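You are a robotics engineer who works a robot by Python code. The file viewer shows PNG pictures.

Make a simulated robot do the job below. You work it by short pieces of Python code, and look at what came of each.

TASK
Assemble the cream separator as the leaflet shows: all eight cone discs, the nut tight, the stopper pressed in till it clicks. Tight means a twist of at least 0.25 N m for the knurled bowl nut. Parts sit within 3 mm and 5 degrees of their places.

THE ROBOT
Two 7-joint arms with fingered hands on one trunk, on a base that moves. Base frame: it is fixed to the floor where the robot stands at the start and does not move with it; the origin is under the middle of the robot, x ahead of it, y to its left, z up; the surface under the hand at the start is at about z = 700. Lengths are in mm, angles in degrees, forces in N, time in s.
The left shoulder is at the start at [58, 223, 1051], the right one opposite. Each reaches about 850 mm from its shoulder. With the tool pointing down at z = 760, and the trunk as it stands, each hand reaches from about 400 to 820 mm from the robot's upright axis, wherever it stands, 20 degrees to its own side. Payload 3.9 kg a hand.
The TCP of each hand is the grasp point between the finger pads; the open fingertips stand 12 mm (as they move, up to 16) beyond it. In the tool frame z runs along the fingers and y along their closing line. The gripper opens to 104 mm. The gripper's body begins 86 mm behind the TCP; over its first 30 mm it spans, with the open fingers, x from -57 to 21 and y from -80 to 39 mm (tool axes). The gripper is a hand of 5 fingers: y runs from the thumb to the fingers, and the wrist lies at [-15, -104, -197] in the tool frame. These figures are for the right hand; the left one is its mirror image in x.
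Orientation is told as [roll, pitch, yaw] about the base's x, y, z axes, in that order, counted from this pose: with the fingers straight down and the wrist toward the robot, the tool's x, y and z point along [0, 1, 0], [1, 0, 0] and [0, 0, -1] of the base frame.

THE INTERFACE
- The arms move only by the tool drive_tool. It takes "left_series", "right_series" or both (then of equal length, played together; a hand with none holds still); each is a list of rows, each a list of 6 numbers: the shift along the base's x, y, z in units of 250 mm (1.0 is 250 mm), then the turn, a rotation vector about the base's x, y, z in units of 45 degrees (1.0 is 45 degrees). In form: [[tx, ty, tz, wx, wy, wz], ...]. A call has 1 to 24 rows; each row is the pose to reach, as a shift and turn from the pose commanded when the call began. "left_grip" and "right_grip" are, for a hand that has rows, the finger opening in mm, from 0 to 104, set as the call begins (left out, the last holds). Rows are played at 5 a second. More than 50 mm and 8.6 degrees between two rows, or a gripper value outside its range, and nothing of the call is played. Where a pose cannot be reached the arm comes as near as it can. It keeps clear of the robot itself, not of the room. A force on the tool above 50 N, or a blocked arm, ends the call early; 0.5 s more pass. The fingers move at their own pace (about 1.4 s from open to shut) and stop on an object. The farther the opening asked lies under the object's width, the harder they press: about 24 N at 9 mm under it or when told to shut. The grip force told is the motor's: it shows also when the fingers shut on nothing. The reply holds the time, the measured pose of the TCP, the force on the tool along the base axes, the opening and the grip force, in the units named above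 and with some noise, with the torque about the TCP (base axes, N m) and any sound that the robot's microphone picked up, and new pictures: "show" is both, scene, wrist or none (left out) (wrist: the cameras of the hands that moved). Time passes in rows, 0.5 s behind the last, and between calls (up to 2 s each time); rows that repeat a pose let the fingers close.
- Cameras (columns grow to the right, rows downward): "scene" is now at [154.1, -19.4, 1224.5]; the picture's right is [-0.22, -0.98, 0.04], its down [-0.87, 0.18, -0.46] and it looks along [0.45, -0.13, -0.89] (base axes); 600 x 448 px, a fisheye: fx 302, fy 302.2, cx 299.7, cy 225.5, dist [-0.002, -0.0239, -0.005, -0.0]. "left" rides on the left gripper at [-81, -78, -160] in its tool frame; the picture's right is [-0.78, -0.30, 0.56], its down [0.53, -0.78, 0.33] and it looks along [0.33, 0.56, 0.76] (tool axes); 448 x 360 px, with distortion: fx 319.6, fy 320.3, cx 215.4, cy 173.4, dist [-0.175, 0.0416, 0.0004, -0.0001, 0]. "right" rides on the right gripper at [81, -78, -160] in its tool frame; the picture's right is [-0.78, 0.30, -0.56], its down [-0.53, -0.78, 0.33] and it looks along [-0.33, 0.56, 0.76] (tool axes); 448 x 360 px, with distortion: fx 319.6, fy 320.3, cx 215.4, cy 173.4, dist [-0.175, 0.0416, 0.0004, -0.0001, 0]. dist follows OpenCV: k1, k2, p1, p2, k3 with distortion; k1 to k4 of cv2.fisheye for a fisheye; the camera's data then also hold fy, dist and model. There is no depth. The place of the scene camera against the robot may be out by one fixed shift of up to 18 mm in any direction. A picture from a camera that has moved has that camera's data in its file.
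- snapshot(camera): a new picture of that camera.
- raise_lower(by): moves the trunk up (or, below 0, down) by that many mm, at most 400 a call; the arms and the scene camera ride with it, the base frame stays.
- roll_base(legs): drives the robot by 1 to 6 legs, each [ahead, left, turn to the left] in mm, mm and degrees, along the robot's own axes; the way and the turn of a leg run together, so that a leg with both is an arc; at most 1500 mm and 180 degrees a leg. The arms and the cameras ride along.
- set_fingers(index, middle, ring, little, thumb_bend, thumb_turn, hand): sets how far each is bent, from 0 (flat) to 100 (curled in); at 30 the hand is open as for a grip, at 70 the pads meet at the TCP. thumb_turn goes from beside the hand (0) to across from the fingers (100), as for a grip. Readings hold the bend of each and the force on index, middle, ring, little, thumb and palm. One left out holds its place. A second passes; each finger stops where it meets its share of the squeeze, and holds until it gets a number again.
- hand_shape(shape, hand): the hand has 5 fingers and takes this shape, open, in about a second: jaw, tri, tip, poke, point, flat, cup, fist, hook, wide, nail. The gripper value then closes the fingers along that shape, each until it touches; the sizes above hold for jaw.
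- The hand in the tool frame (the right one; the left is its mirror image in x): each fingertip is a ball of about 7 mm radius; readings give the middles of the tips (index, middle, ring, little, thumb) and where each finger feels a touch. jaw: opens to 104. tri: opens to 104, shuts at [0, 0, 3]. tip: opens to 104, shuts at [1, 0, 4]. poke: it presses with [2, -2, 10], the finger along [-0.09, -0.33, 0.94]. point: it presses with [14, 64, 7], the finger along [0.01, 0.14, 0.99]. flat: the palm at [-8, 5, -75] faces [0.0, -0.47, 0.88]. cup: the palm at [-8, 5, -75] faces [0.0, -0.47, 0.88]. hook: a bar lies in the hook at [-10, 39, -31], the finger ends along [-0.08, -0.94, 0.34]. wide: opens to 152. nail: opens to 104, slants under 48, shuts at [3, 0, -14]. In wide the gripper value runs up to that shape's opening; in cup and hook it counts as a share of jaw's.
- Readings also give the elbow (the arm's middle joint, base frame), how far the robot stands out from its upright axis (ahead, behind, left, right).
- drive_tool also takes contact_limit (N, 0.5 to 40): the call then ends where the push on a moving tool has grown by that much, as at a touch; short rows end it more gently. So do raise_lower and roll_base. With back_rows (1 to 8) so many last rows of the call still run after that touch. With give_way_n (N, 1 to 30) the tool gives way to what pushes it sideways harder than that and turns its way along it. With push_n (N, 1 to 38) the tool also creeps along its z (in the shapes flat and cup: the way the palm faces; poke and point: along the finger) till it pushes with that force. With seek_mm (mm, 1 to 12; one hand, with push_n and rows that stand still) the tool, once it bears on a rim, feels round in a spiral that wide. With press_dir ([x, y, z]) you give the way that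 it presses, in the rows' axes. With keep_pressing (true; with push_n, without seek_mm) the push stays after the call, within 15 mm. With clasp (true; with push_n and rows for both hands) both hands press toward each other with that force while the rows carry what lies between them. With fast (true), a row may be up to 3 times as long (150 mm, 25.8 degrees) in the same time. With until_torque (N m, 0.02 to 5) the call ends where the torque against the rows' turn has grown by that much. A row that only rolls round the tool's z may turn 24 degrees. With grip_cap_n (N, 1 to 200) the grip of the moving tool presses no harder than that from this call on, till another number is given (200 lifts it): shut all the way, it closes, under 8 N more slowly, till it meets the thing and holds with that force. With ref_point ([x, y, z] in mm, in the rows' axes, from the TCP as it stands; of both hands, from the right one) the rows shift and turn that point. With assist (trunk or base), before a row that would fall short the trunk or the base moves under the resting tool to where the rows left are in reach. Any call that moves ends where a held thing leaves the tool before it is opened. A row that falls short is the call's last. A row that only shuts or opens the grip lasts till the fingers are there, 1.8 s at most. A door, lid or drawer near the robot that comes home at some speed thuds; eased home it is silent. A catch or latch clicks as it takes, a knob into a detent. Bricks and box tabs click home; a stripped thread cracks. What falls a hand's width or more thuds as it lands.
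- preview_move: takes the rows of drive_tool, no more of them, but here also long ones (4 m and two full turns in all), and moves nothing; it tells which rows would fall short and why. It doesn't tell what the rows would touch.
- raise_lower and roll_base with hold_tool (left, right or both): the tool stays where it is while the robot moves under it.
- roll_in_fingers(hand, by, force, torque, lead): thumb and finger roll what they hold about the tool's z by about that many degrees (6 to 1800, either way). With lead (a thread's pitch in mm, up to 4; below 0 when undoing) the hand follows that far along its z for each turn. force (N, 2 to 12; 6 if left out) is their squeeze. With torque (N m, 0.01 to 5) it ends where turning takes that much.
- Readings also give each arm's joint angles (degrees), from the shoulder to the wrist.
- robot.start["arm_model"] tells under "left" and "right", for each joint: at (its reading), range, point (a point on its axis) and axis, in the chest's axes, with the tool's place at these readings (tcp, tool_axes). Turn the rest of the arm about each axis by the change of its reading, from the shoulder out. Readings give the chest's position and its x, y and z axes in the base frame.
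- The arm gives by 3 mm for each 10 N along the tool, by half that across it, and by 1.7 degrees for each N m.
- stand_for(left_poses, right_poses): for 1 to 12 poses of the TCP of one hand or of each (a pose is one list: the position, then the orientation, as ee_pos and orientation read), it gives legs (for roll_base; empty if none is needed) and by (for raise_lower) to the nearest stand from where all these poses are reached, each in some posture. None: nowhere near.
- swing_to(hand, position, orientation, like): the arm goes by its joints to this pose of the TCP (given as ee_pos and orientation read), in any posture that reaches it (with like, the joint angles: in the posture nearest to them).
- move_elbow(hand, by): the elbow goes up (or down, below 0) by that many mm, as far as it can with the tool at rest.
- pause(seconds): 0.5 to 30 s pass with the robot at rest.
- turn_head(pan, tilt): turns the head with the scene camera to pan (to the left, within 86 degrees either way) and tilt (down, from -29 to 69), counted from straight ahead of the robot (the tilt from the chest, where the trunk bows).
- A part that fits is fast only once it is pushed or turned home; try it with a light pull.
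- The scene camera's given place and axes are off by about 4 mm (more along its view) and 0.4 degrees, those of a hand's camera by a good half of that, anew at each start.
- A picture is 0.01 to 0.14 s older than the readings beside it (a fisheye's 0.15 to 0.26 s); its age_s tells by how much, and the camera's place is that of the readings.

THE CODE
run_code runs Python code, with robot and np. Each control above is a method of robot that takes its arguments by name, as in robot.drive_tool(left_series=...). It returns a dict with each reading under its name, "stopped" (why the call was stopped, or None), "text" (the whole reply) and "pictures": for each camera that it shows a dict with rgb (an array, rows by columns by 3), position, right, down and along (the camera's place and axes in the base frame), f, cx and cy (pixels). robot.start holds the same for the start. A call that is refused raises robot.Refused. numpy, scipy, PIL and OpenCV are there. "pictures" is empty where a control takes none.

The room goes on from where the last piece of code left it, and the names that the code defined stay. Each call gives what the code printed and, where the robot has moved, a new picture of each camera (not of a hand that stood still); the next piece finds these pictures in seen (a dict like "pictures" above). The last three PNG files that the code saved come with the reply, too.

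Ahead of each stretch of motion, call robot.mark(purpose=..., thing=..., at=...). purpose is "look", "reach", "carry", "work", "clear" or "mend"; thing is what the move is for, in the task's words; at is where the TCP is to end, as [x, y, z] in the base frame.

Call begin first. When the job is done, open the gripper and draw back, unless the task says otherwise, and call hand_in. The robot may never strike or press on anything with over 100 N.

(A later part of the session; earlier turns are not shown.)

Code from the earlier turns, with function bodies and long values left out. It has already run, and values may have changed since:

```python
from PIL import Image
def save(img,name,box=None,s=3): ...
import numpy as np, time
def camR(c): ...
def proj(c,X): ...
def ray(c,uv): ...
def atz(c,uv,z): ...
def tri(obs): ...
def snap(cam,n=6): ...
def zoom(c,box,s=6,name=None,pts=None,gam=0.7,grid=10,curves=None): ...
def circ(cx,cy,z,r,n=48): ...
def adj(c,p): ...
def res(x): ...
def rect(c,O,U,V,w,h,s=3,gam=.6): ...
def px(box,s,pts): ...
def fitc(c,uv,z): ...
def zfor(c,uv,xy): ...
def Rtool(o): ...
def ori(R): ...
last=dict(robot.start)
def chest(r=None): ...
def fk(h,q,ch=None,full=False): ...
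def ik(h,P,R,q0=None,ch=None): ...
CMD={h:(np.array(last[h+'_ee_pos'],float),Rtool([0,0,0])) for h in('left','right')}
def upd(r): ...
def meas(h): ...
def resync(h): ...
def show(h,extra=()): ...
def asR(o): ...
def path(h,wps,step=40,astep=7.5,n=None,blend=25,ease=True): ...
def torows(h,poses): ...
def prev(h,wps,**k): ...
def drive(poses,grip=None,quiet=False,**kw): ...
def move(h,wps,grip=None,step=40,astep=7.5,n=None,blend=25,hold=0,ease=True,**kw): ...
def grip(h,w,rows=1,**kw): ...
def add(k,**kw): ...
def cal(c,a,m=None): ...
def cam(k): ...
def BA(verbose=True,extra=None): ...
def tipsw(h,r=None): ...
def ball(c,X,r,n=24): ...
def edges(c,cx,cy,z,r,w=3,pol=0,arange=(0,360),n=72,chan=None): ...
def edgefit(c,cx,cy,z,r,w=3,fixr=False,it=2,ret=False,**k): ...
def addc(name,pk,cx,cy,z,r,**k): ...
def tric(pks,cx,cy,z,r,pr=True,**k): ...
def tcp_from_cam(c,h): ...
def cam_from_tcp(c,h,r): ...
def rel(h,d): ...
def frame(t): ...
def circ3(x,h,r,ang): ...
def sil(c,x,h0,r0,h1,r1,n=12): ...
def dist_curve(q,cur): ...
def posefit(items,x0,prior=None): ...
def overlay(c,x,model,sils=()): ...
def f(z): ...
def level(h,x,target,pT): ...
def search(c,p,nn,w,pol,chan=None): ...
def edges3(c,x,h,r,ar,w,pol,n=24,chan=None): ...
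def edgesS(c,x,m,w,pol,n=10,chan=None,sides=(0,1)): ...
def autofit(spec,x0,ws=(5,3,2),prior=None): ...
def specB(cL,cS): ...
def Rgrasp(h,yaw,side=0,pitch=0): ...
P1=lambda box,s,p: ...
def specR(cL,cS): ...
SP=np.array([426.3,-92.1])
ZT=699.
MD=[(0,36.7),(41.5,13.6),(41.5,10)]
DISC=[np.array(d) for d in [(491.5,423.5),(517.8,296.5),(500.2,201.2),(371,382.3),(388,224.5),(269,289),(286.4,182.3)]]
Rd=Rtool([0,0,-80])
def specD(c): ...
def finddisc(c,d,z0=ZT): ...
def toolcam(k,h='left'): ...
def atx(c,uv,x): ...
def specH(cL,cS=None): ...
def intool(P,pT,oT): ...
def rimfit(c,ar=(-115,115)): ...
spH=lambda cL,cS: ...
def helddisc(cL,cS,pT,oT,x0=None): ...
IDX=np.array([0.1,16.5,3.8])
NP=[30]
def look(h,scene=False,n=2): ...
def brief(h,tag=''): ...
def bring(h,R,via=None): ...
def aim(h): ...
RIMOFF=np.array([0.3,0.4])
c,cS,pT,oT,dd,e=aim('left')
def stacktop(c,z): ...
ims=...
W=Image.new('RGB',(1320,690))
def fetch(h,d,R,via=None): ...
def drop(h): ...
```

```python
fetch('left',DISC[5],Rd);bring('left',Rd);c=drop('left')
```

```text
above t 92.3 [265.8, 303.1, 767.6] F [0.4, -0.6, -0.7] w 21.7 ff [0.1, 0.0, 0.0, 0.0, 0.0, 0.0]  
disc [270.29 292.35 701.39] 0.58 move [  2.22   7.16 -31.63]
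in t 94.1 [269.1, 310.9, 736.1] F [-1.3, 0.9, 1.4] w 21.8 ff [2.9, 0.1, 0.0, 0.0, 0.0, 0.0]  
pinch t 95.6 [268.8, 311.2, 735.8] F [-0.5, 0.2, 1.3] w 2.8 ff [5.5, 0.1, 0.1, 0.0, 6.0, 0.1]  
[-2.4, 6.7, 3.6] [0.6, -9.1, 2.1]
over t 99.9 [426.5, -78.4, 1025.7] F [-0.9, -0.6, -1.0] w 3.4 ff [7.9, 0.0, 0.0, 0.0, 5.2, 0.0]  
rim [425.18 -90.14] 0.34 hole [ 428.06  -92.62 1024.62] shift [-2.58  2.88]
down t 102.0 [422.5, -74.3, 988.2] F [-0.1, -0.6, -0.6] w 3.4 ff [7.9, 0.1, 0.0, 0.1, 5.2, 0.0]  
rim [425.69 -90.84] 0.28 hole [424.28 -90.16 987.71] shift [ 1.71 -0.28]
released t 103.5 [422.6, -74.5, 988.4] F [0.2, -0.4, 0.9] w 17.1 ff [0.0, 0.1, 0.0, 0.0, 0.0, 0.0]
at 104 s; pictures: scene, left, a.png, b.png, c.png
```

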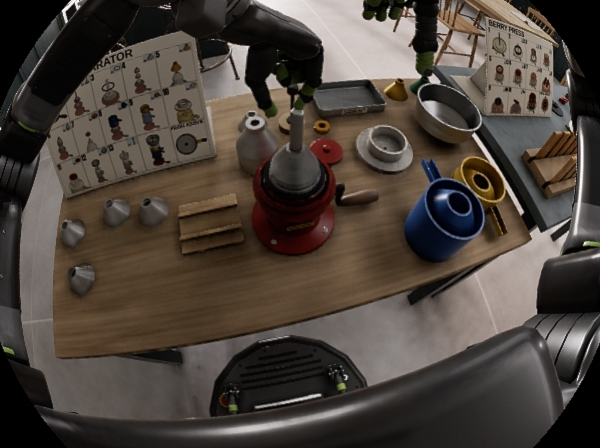

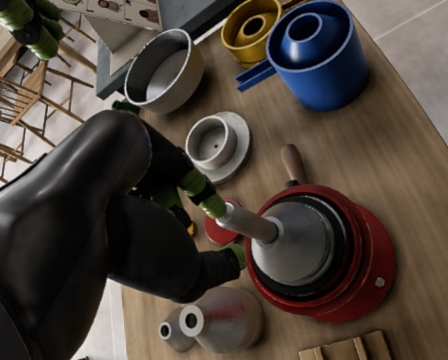

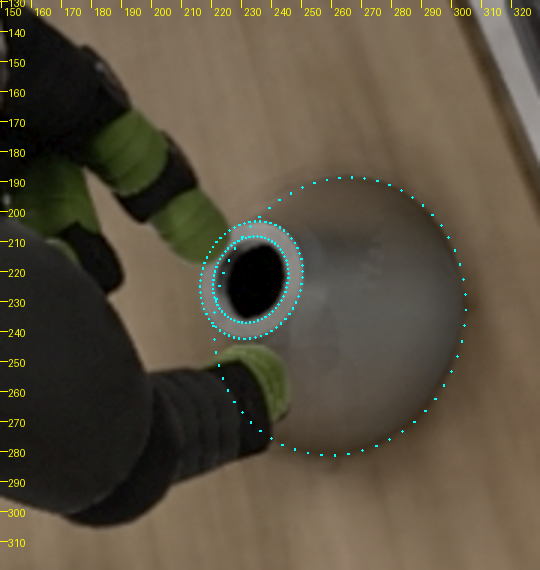

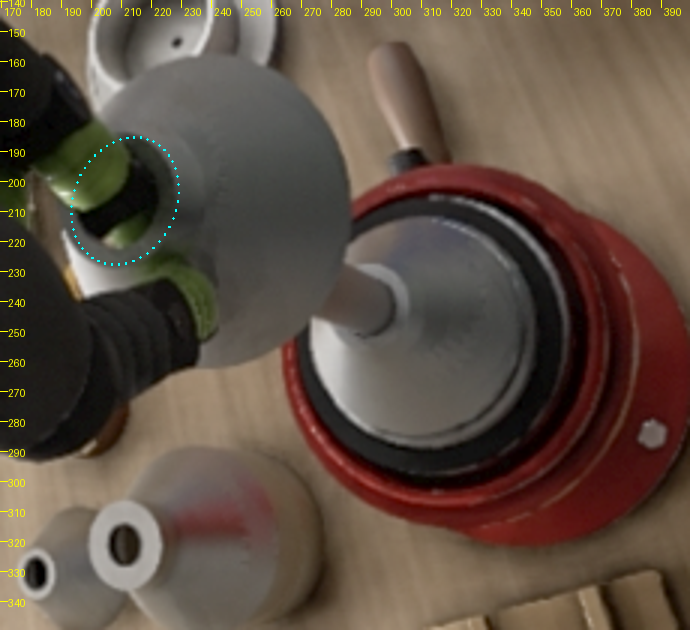

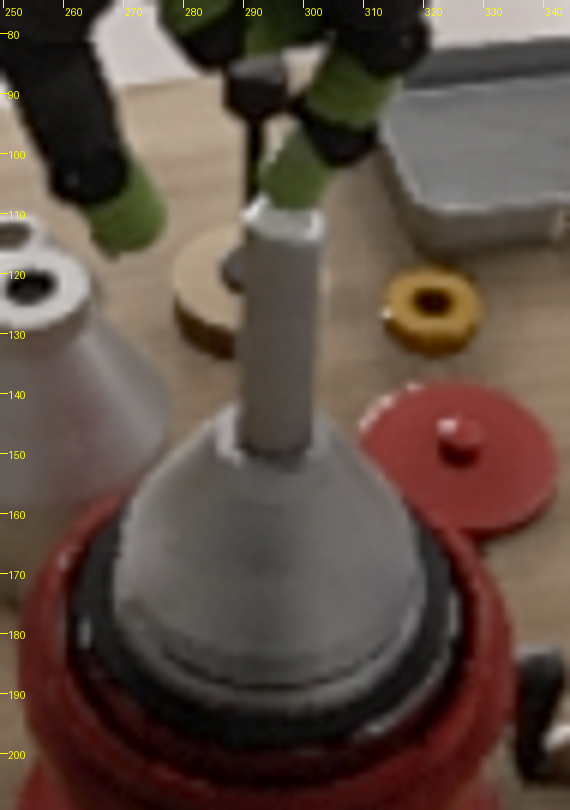

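```python
def place(h,R,tgt=(423.5,-74.8),via=None):
    robot.mark(purpose='carry',thing='cone disc',at=[tgt[0],tgt[1],988.])
    p=CMD[h][0];T=np.array(tgt);u=p[:2]-T;u/=np.linalg.norm(u)
    if via is None: via=[(p+np.array([0,0,65]),None),((*(T+u*95),1026),R)]
    ps=path(h,via+[((*T,1026),R)],step=44,blend=28)
    ps+=[(np.r_[T,z],R) for z in(1016,1003,994,989,988)]
    drive({h:ps},quiet=True);brief(h,'down');assert not last['stopped']
    c,cS,pT,oT,dd,e=aim(h);assert e<1 and np.hypot(*dd)<6
    zoom(c,(170,140,400,350),3,'b.png',curves=[proj(c,circ(*(pT+Rtool(oT)@np.array([-0.9,14.9,-3.4])),13.4))])
    if np.hypot(*dd)>2.0:
        move(h,[(rel(h,(0.8*dd[0],0.8*dd[1],0)),None)],quiet=True);c,cS,pT,oT,dd,e=aim(h)
    assert np.hypot(*dd)<2.3
    grip(h,19,quiet=True);brief(h,'released')
    c,cS,pT,oT=look(h,True,1);zoom(cS,(250,75,345,210),6,'c.png');return c
fetch('left',DISC[2],Rd);c=place('left',Rd)
```

```text
above t 106.9 [498.0, 218.7, 765.6] F [0.4, 0.4, 1.4] w 17.5 ff [0.1, 0.0, 0.0, 0.1, 0.0, 0.0]  
disc [500.31 200.37 699.04] 0.58 move [ -1.29  -0.13 -30.27]
in t 108.6 [497.1, 217.0, 737.2] F [-0.1, 0.9, -0.1] w 17.4 ff [0.1, 0.1, 0.0, 0.1, 0.1, 0.0]  
pinch t 110.1 [497.7, 217.5, 736.7] F [-0.8, 0.4, 1.4] w 3.0 ff [6.8, 0.0, 0.1, 0.1, 7.2, 0.1]  
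[-1.7, 7.2, 3.7] [-0.8, -9.3, 2.5]
down t 114.7 [424.0, -74.7, 990.0] F [-0.3, 0.4, 0.4] w 2.3 ff [8.4, 0.1, 0.1, 0.0, 5.6, 0.0]  
rim [424.31 -90.06] 0.33 hole [425.24 -90.11 988.4 ] shift [-0.63  0.45]
released t 116.2 [423.9, -74.8, 990.1] F [-0.7, -0.4, -0.8] w 22.4 ff [0.0, 0.0, 0.0, 0.0, 0.0, 0.0]
at 116 s; pictures: scene, left, a.png, b.png, c.png
```

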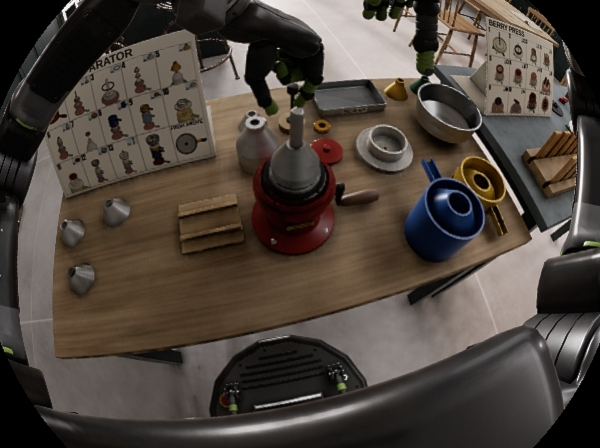

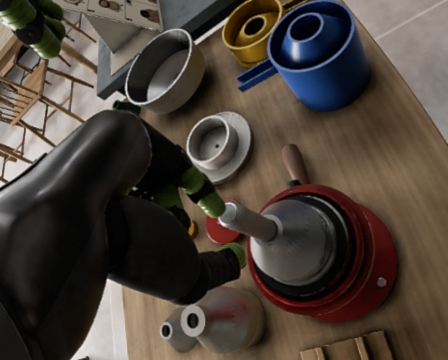

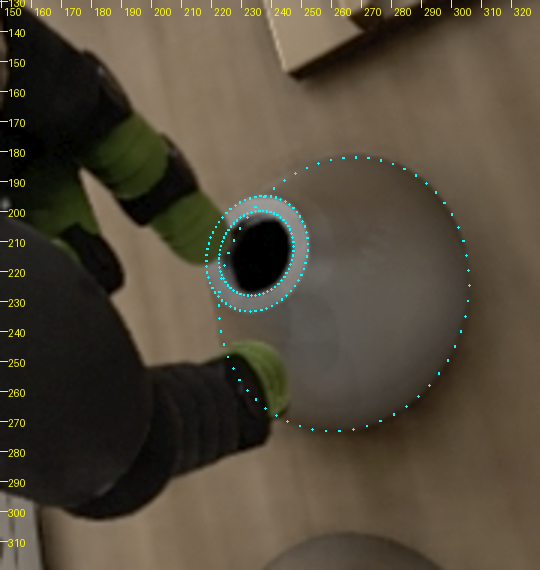

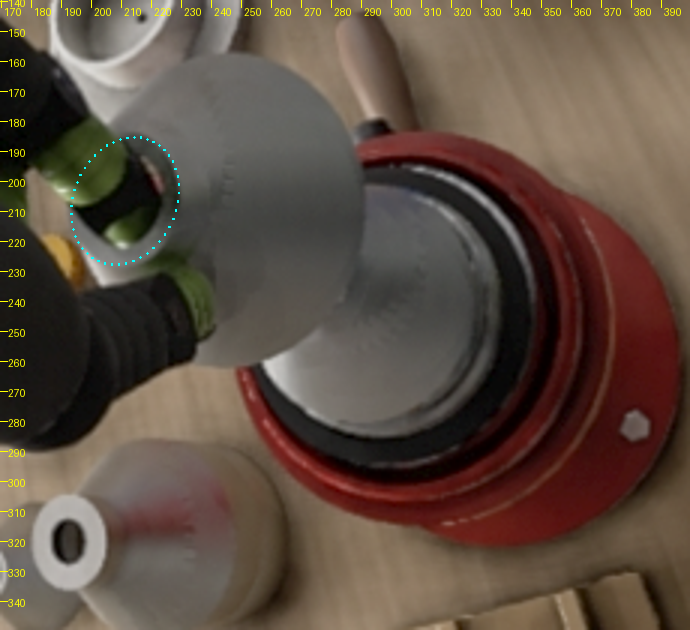

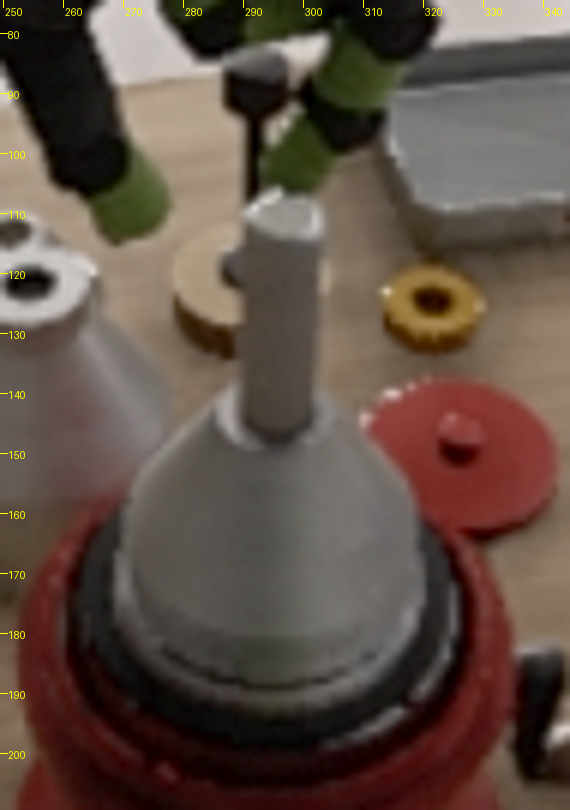

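```python
fetch('left',DISC[1],Rd);c=place('left',Rd)
```

```text
above t 120.0 [515.2, 311.0, 769.2] F [0.2, -0.1, -0.2] w 19.2 ff [0.1, 0.0, 0.0, 0.1, 0.0, 0.1]  
disc [518.64 298.19 698.84] 0.68 move [ -0.44   5.56 -31.29]
in t 121.7 [515.5, 317.0, 735.9] F [0.3, -0.5, 0.0] w 19.2 ff [0.0, 0.0, 0.0, 0.0, 0.0, 0.0]  
pinch t 123.2 [515.4, 317.0, 736.0] F [-0.2, 0.2, 0.3] w 5.9 ff [6.8, 0.0, 0.0, 0.0, 5.5, 0.0]  
[-0.7, 6.3, 2.4] [0.2, -9.4, 2.0]
down t 128.2 [423.7, -75.0, 989.1] F [-0.1, -0.4, 0.4] w 5.2 ff [9.0, 0.1, 0.0, 0.1, 5.1, 0.0]  
rim [426.31 -91.39] 0.26 hole [426.95 -90.91 988.57] shift [-0.34 -0.08]
released t 129.7 [423.7, -75.0, 989.1] F [0.5, -0.4, 0.2] w 21.8 ff [0.1, 0.1, 0.1, 0.0, 0.0, 0.1]
at 130 s; pictures: scene, a.png, b.png, c.png
```

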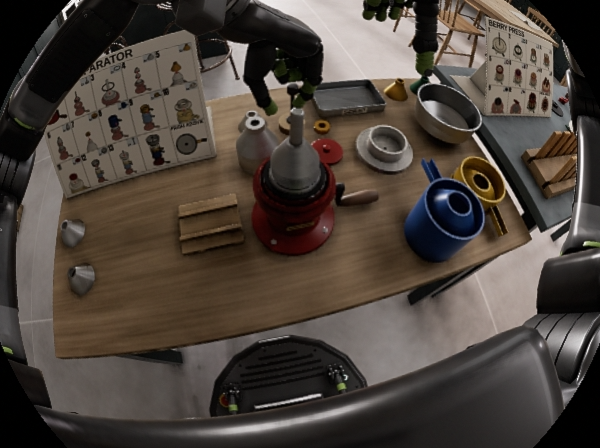

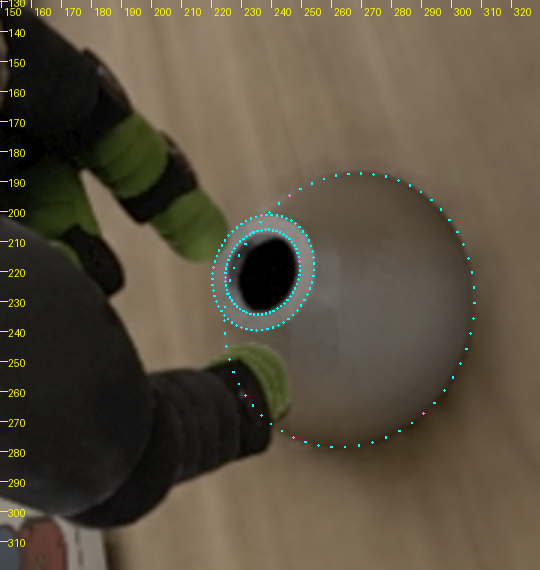

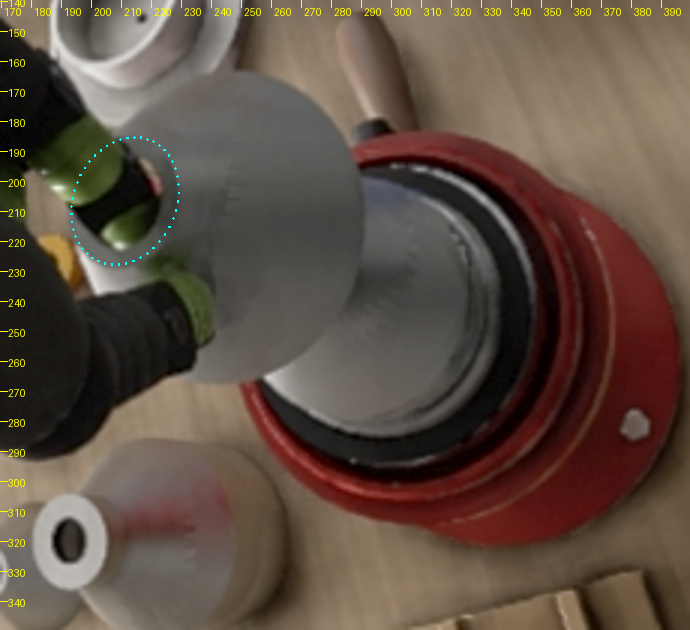

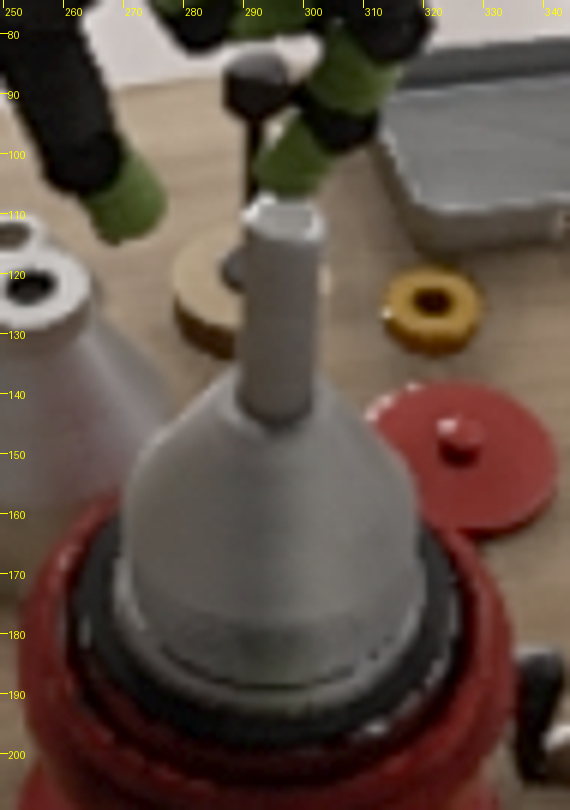

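```python
def tubefree(cS):
    # the bare tube shows against the table between z 950 and 965: check that no disc hangs there
    uv=proj(cS,[[SP[0],SP[1]+16,962],[SP[0],SP[1]-16,962]]);return [cS['rgb'][int(v),int(u)].tolist() for u,v in uv]
fetch('left',DISC[3]+np.array([1,2.5]),Rd);c=place('left',Rd)
print(tubefree(cam('S%d'%NP[0])))
```

```text
above t 133.8 [370.1, 400.8, 766.1] F [0.3, -0.8, 0.2] w 18.7 ff [0.1, 0.0, 0.0, 0.0, 0.0, 0.1]  
disc [372.5  383.75 699.42] 0.64 move [ -0.58   2.04 -30.06]
in t 135.5 [369.2, 402.2, 737.9] F [-0.7, 0.0, 0.2] w 18.7 ff [0.1, 0.1, 0.0, 0.0, 0.1, 0.1]  
pinch t 137.1 [369.5, 402.2, 737.8] F [0.1, 0.3, 0.6] w 4.0 ff [6.6, 0.1, 0.1, 0.1, 7.0, 0.0]  
[-0.7, 8.3, 4.1] [0.5, -9.5, 3.2]
down t 142.3 [424.5, -76.5, 989.6] F [-0.7, -0.5, -0.9] w 3.7 ff [8.5, 0.0, 0.0, 0.0, 5.5, 0.1]  
rim [425.38 -90.75] 0.29 hole [426.06 -90.77 989.95] shift [-0.38  0.43]
released t 143.8 [424.5, -76.6, 989.7] F [0.3, 0.5, -1.1] w 18.7 ff [0.1, 0.0, 0.0, 0.1, 0.0, 0.0]  
[[144, 122, 96], [88, 72, 56]]
at 144 s; pictures: scene, left, a.png, b.png, c.png
```

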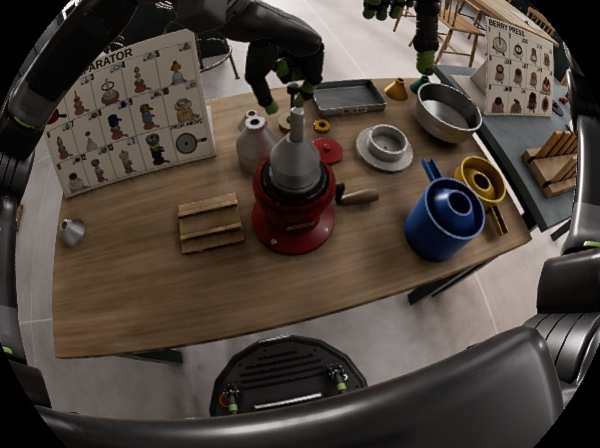

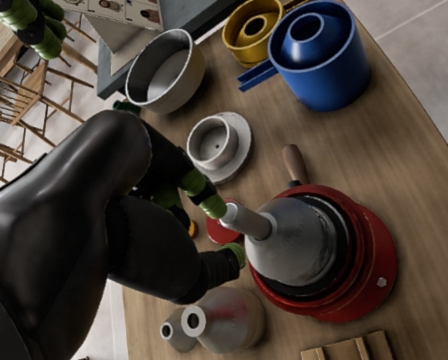

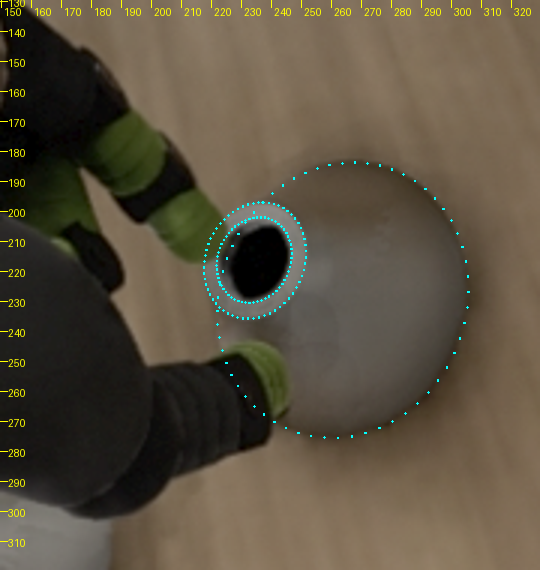

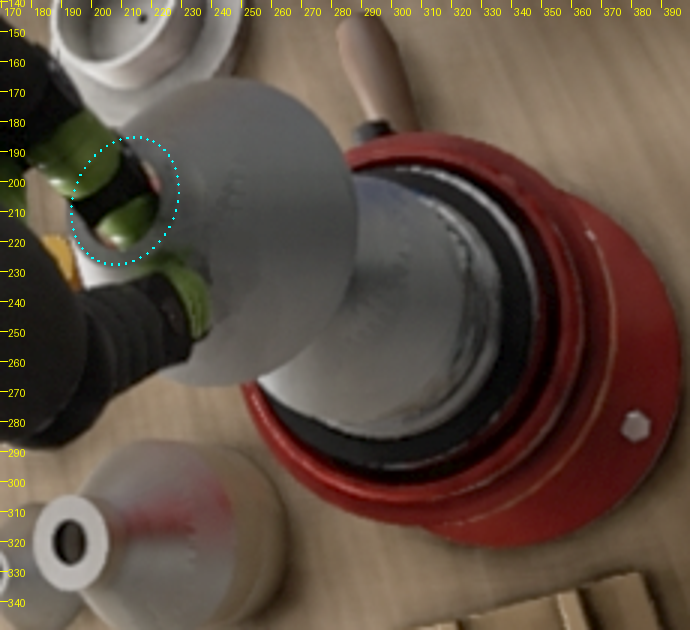

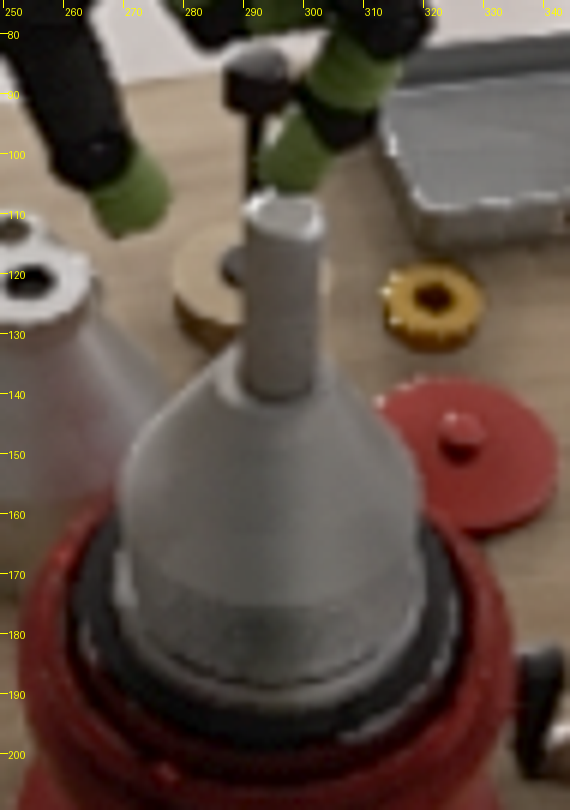

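```python
fetch('left',DISC[0]+np.array([1,2.5]),Rd);c=place('left',Rd)
```

```text
above t 148.0 [489.3, 441.3, 766.9] F [-0.2, -1.0, 0.3] w 19.3 ff [0.0, 0.0, 0.0, 0.0, 0.0, 0.0]  
disc [490.73 423.85 698.65] 0.65 move [ -2.3   -0.11 -29.38]
in t 149.6 [487.7, 441.2, 737.6] F [0.6, 0.0, 1.0] w 19.3 ff [0.2, 0.0, 0.0, 0.0, 0.0, 0.0]  
pinch t 151.2 [487.6, 441.3, 738.0] F [0.2, -0.1, 0.0] w 2.1 ff [6.0, 0.1, 0.1, 0.0, 6.3, 0.0]  
[-2.0, 5.8, 3.1] [-0.5, -9.3, 3.2]
down t 156.6 [423.6, -76.2, 988.8] F [0.5, 0.0, -0.5] w 1.4 ff [8.0, 0.0, 0.1, 0.0, 6.0, 0.0]  
rim [425.7  -89.82] 0.3 hole [425.68 -90.04 988.76] shift [0.32 0.63]
released t 158.2 [423.9, -76.1, 988.7] F [0.5, -0.7, 0.5] w 21.2 ff [0.0, 0.0, 0.1, 0.0, 0.0, 0.0]
at 158 s; pictures: scene, a.png, b.png, c.png
```

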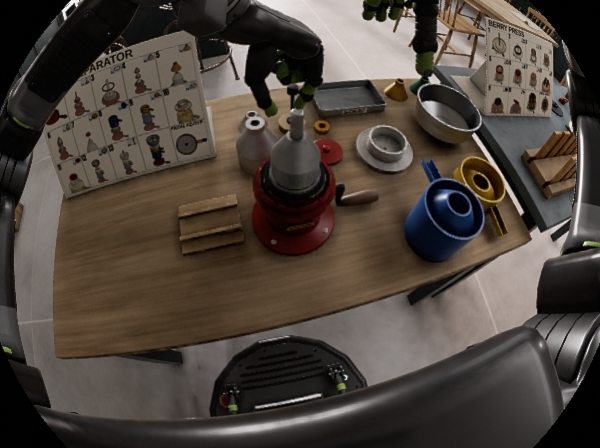

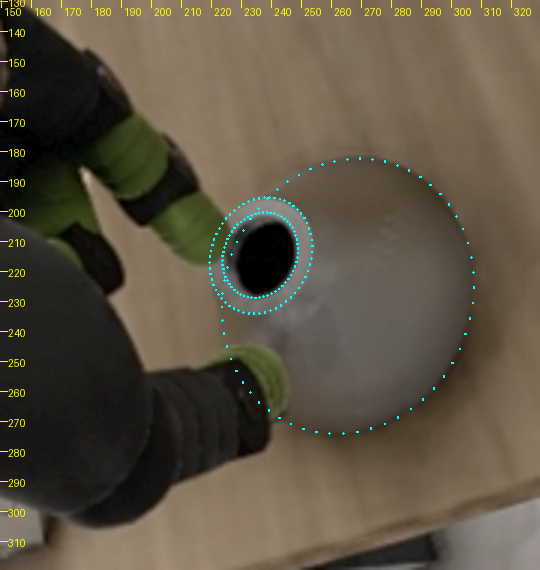

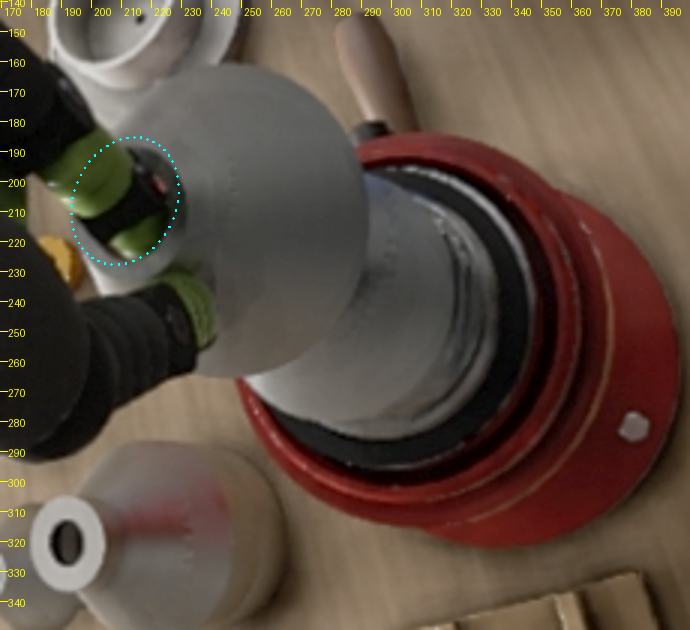

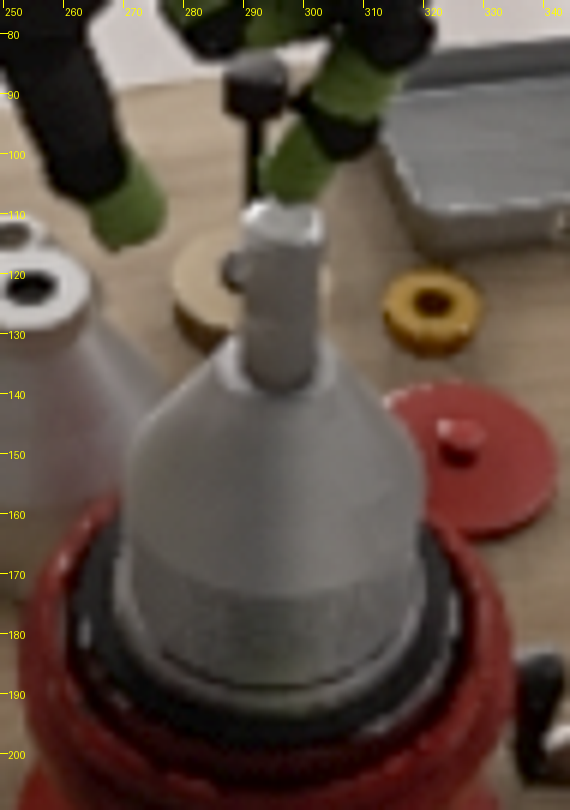

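```python
R8=Rtool([0,0,-28]);D8=np.array([701,-46.3]);P=np.r_[D8,ZT+34]-R8@IDX
via=[((455,-66,1005),None),((610,-45,935),Rtool([0,0,-40])),(P+np.array([0,0,115]),R8)]
r=prev('left',via+[(P,R8)])
robot.mark(purpose='reach',thing='cone disc',at=[float(v) for v in P])
move('left',via+[(P+np.array([0,0,62]),R8),(P+np.array([0,0,30]),R8)],grip=20,step=40,blend=22)
c,cS,pT,oT=look('left',True);x,e,its=finddisc(c,D8);print(x,e)
zoom(c,(0,0,448,360),3,'a.png',curves=overlay(c,x,MD),grid=20)
zoom(cS,(170,20,330,180),6,'b.png')
```

```text
every row is in reach
left fingertips at the last pose, as now bent (base frame): [[702.0, -47.0, 733.0], [689.0, -30.0, 786.0], [693.0, -14.0, 795.0], [697.0, -4.0, 800.0], [671.0, -31.0, 734.0]]
left t 161.2 pos [689.7, -39.0, 768.1] ori [0.1, 0.3, -28.2] F [0.1, 0.6, -0.1] T [-0.01, 0.02, 0.02] w 21.2 gf 0.0 ff [0.0, 0.1, 0.1, 0.0, 0.0, 0.0] | stopped: None
   > left joints allow a turn about the tool's z of: [30.0, -60.0]
[699.53 -47.26 698.9   -0.01   0.  ] 0.480889132136352
at 161 s; pictures: scene, left, a.png, b.png
```

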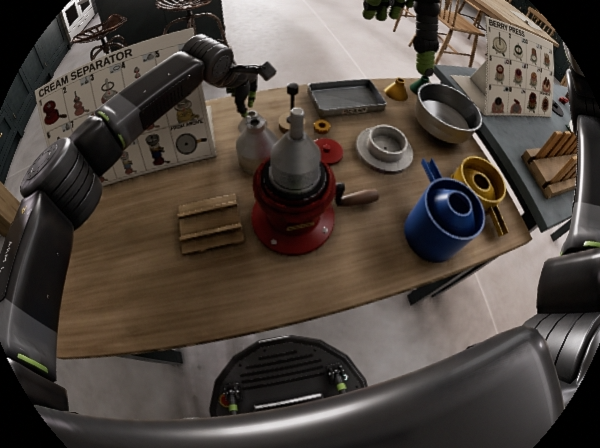

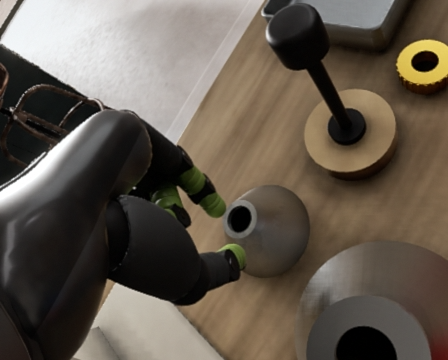

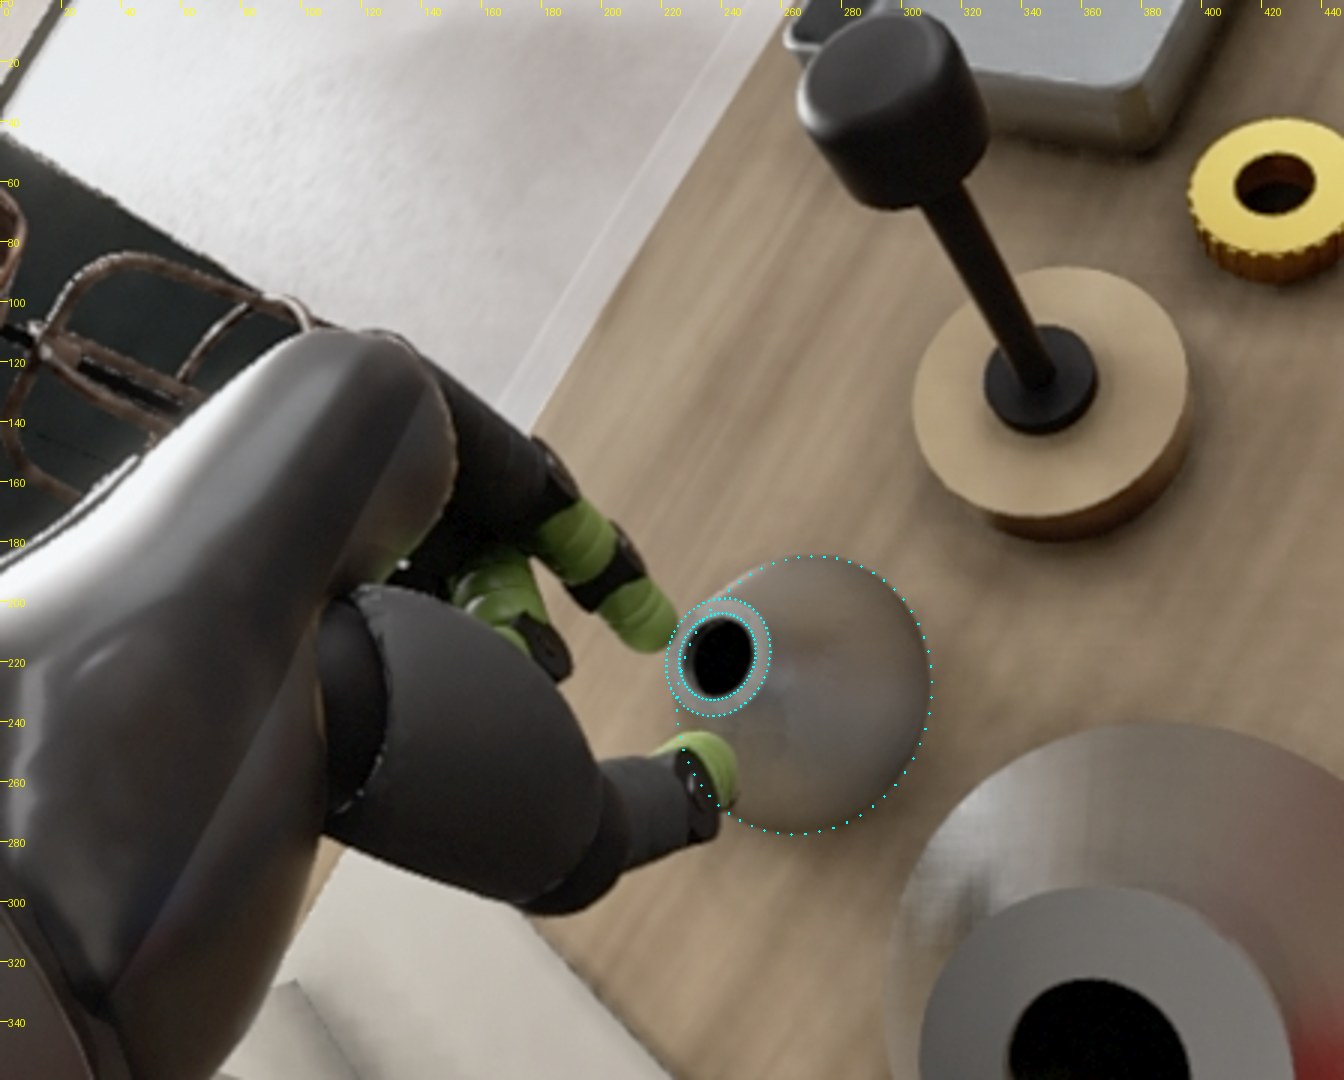

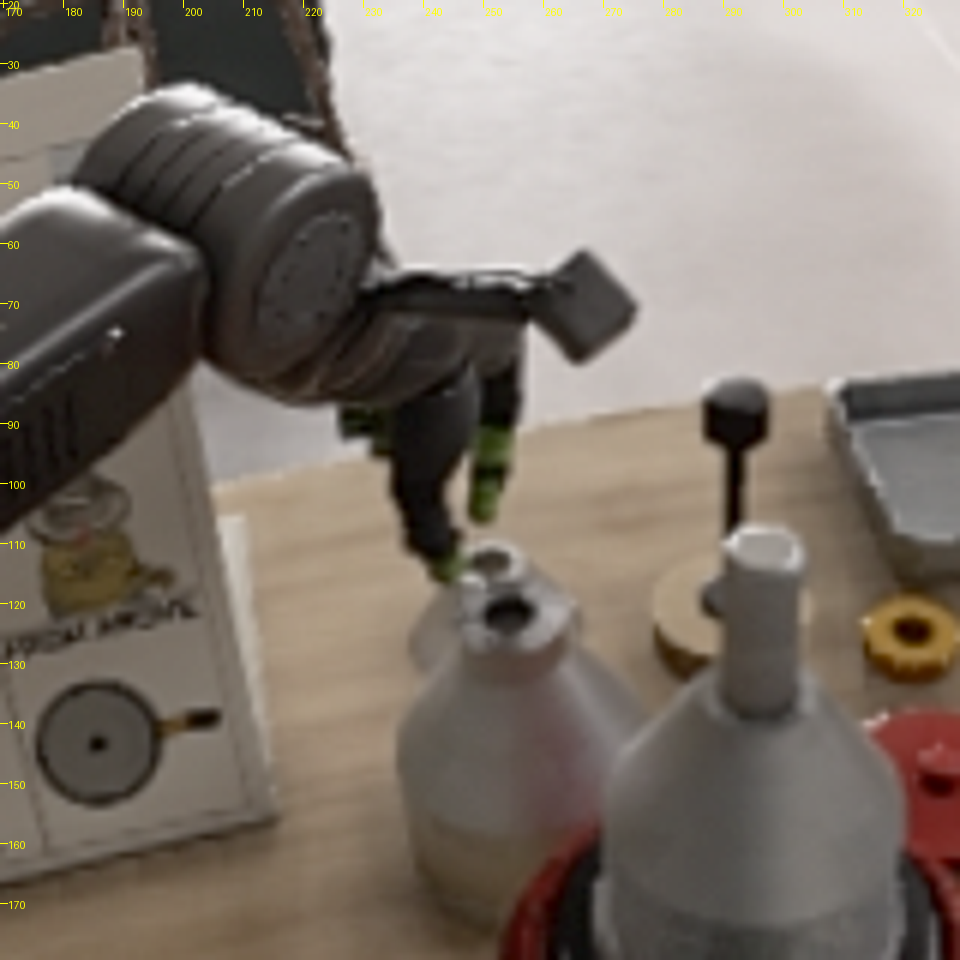

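```python
K8='L%d'%NP[0];h='left'
tip=pT+Rtool(oT)@np.array(last['left_fingertips'][0]);dd=np.r_[x[:2],ZT+34]-0.8*R8[:,1]-tip;print(dd)
move(h,[(rel(h,(dd[0],dd[1],-11)),None),(rel(h,dd),None)],step=7,blend=3,ease=False,contact_limit=4,quiet=True);brief(h,'in')
assert not last['stopped']
grip(h,0,grip_cap_n=7,quiet=True);brief(h,'pinch')
assert last[h+'_grip_width']<11 and last[h+'_finger forces'][0]>3
c=place('left',Rd,via=[(rel(h,(0,0,135)),None),((600,-50,985),Rtool([0,0,-50])),((510,-66,1028),Rtool([0,0,-72]))])
```

```text
[ -6.1    0.41 -29.49]
in t 163.0 [681.8, -37.0, 737.5] F [0.0, -0.5, 0.1] w 21.2 ff [0.2, 0.0, 0.0, 0.0, 0.0, 0.0]  
pinch t 164.6 [681.6, -38.3, 738.1] F [0.6, 0.6, 0.8] w 5.8 ff [4.2, 0.0, 0.0, 0.0, 4.4, 0.0]  
down t 168.7 [425.3, -75.9, 987.8] F [0.0, 0.1, -0.3] w 7.7 ff [3.4, 0.1, 0.0, 0.0, 1.8, 0.0]  
rim [425.83 -89.73] 0.29 hole [426.54 -89.77 988.44] shift [-0.41  0.44]
released t 170.3 [425.5, -75.5, 987.7] F [-0.1, 0.4, 0.2] w 20.2 ff [0.1, 0.1, 0.1, 0.0, 0.0, 0.1]
at 170 s; pictures: scene, left, b.png, c.png
```

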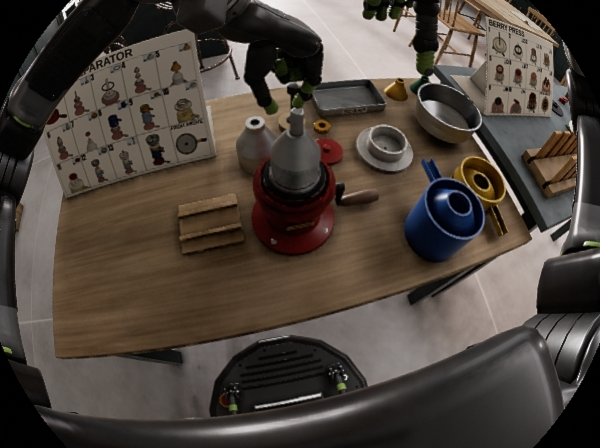

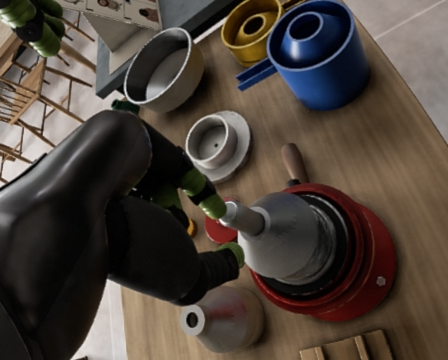

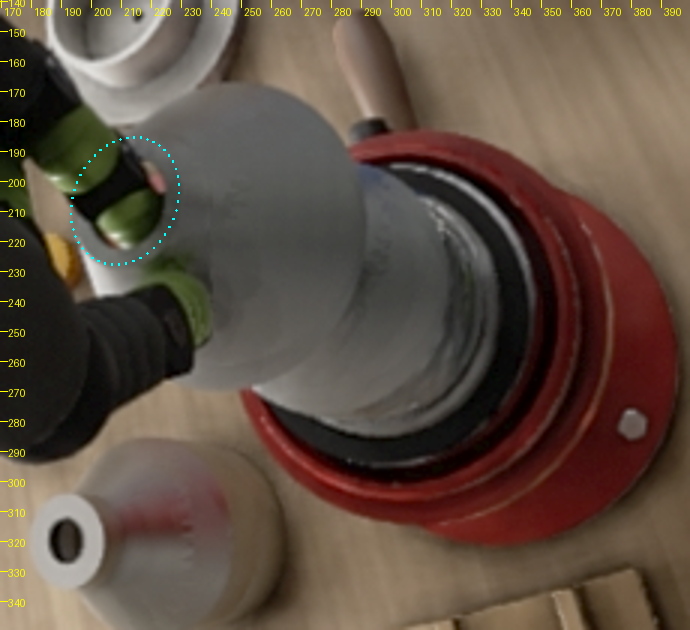

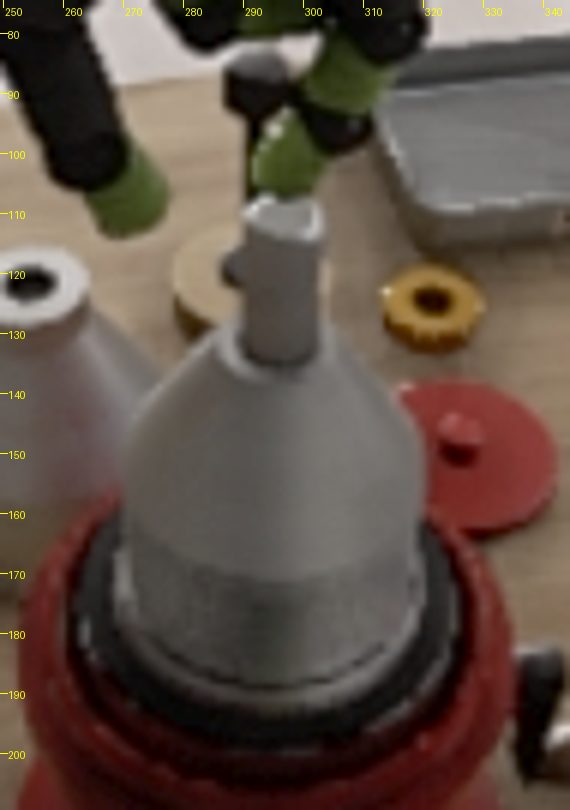

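```python
c=cam('S0')
zoom(c,(40,230,560,448),2,'a.png',gam=0.55,grid=20)
print('left leg',atz(c,[(183,362),(178,350),(100,358)],0))
print('right leg',atz(c,[(408,293),(412,303),(470,275),(440,288)],0))
print('base',atz(c,[(285,336),(215,385),(360,375),(245,345),(330,345)],250),atz(c,[(285,336),(215,385),(360,375)],150))
print('table corners',atz(c,[(56,357),(530,240),(250,340),(430,77),(210,100)],ZT))
print('side table',atz(c,[(437,67),(545,232),(575,222)],ZT))
zoom(cam('L13'),(220,10,448,280),5,'b.png')
zoom(cam('L25'),(120,0,400,200),4,'c.png')
```

```text
left leg [[238.36 392.77   0.  ]
 [290.97 407.46   0.  ]
 [277.66 814.11   0.  ]]
right leg [[ 335.53 -602.68    0.  ]
 [ 287.04 -606.37    0.  ]
 [ 328.1  -963.25    0.  ]
 [ 314.43 -769.12    0.  ]]
base [[ 252.97  -37.9   250.  ]
 [ 131.44  213.21  250.  ]
 [  71.68 -241.59  250.  ]
 [ 247.2    93.17  250.  ]
 [ 192.95 -171.33  250.  ]] [[ 264.44  -39.52  150.  ]
 [ 130.43  237.36  150.  ]
 [  64.54 -264.12  150.  ]]
table corners [[ 200.44  469.12  699.  ]
 [ 250.74 -664.89  699.  ]
 [ 205.62   29.92  699.  ]
 [ 880.05 -665.15  699.  ]
 [ 838.53   59.33  699.  ]]
side table [[ 950.98 -741.38  699.  ]
 [ 256.41 -747.21  699.  ]
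 [ 249.24 -947.93  699.  ]]
at 170 s; pictures: a.png, b.png, c.png
```

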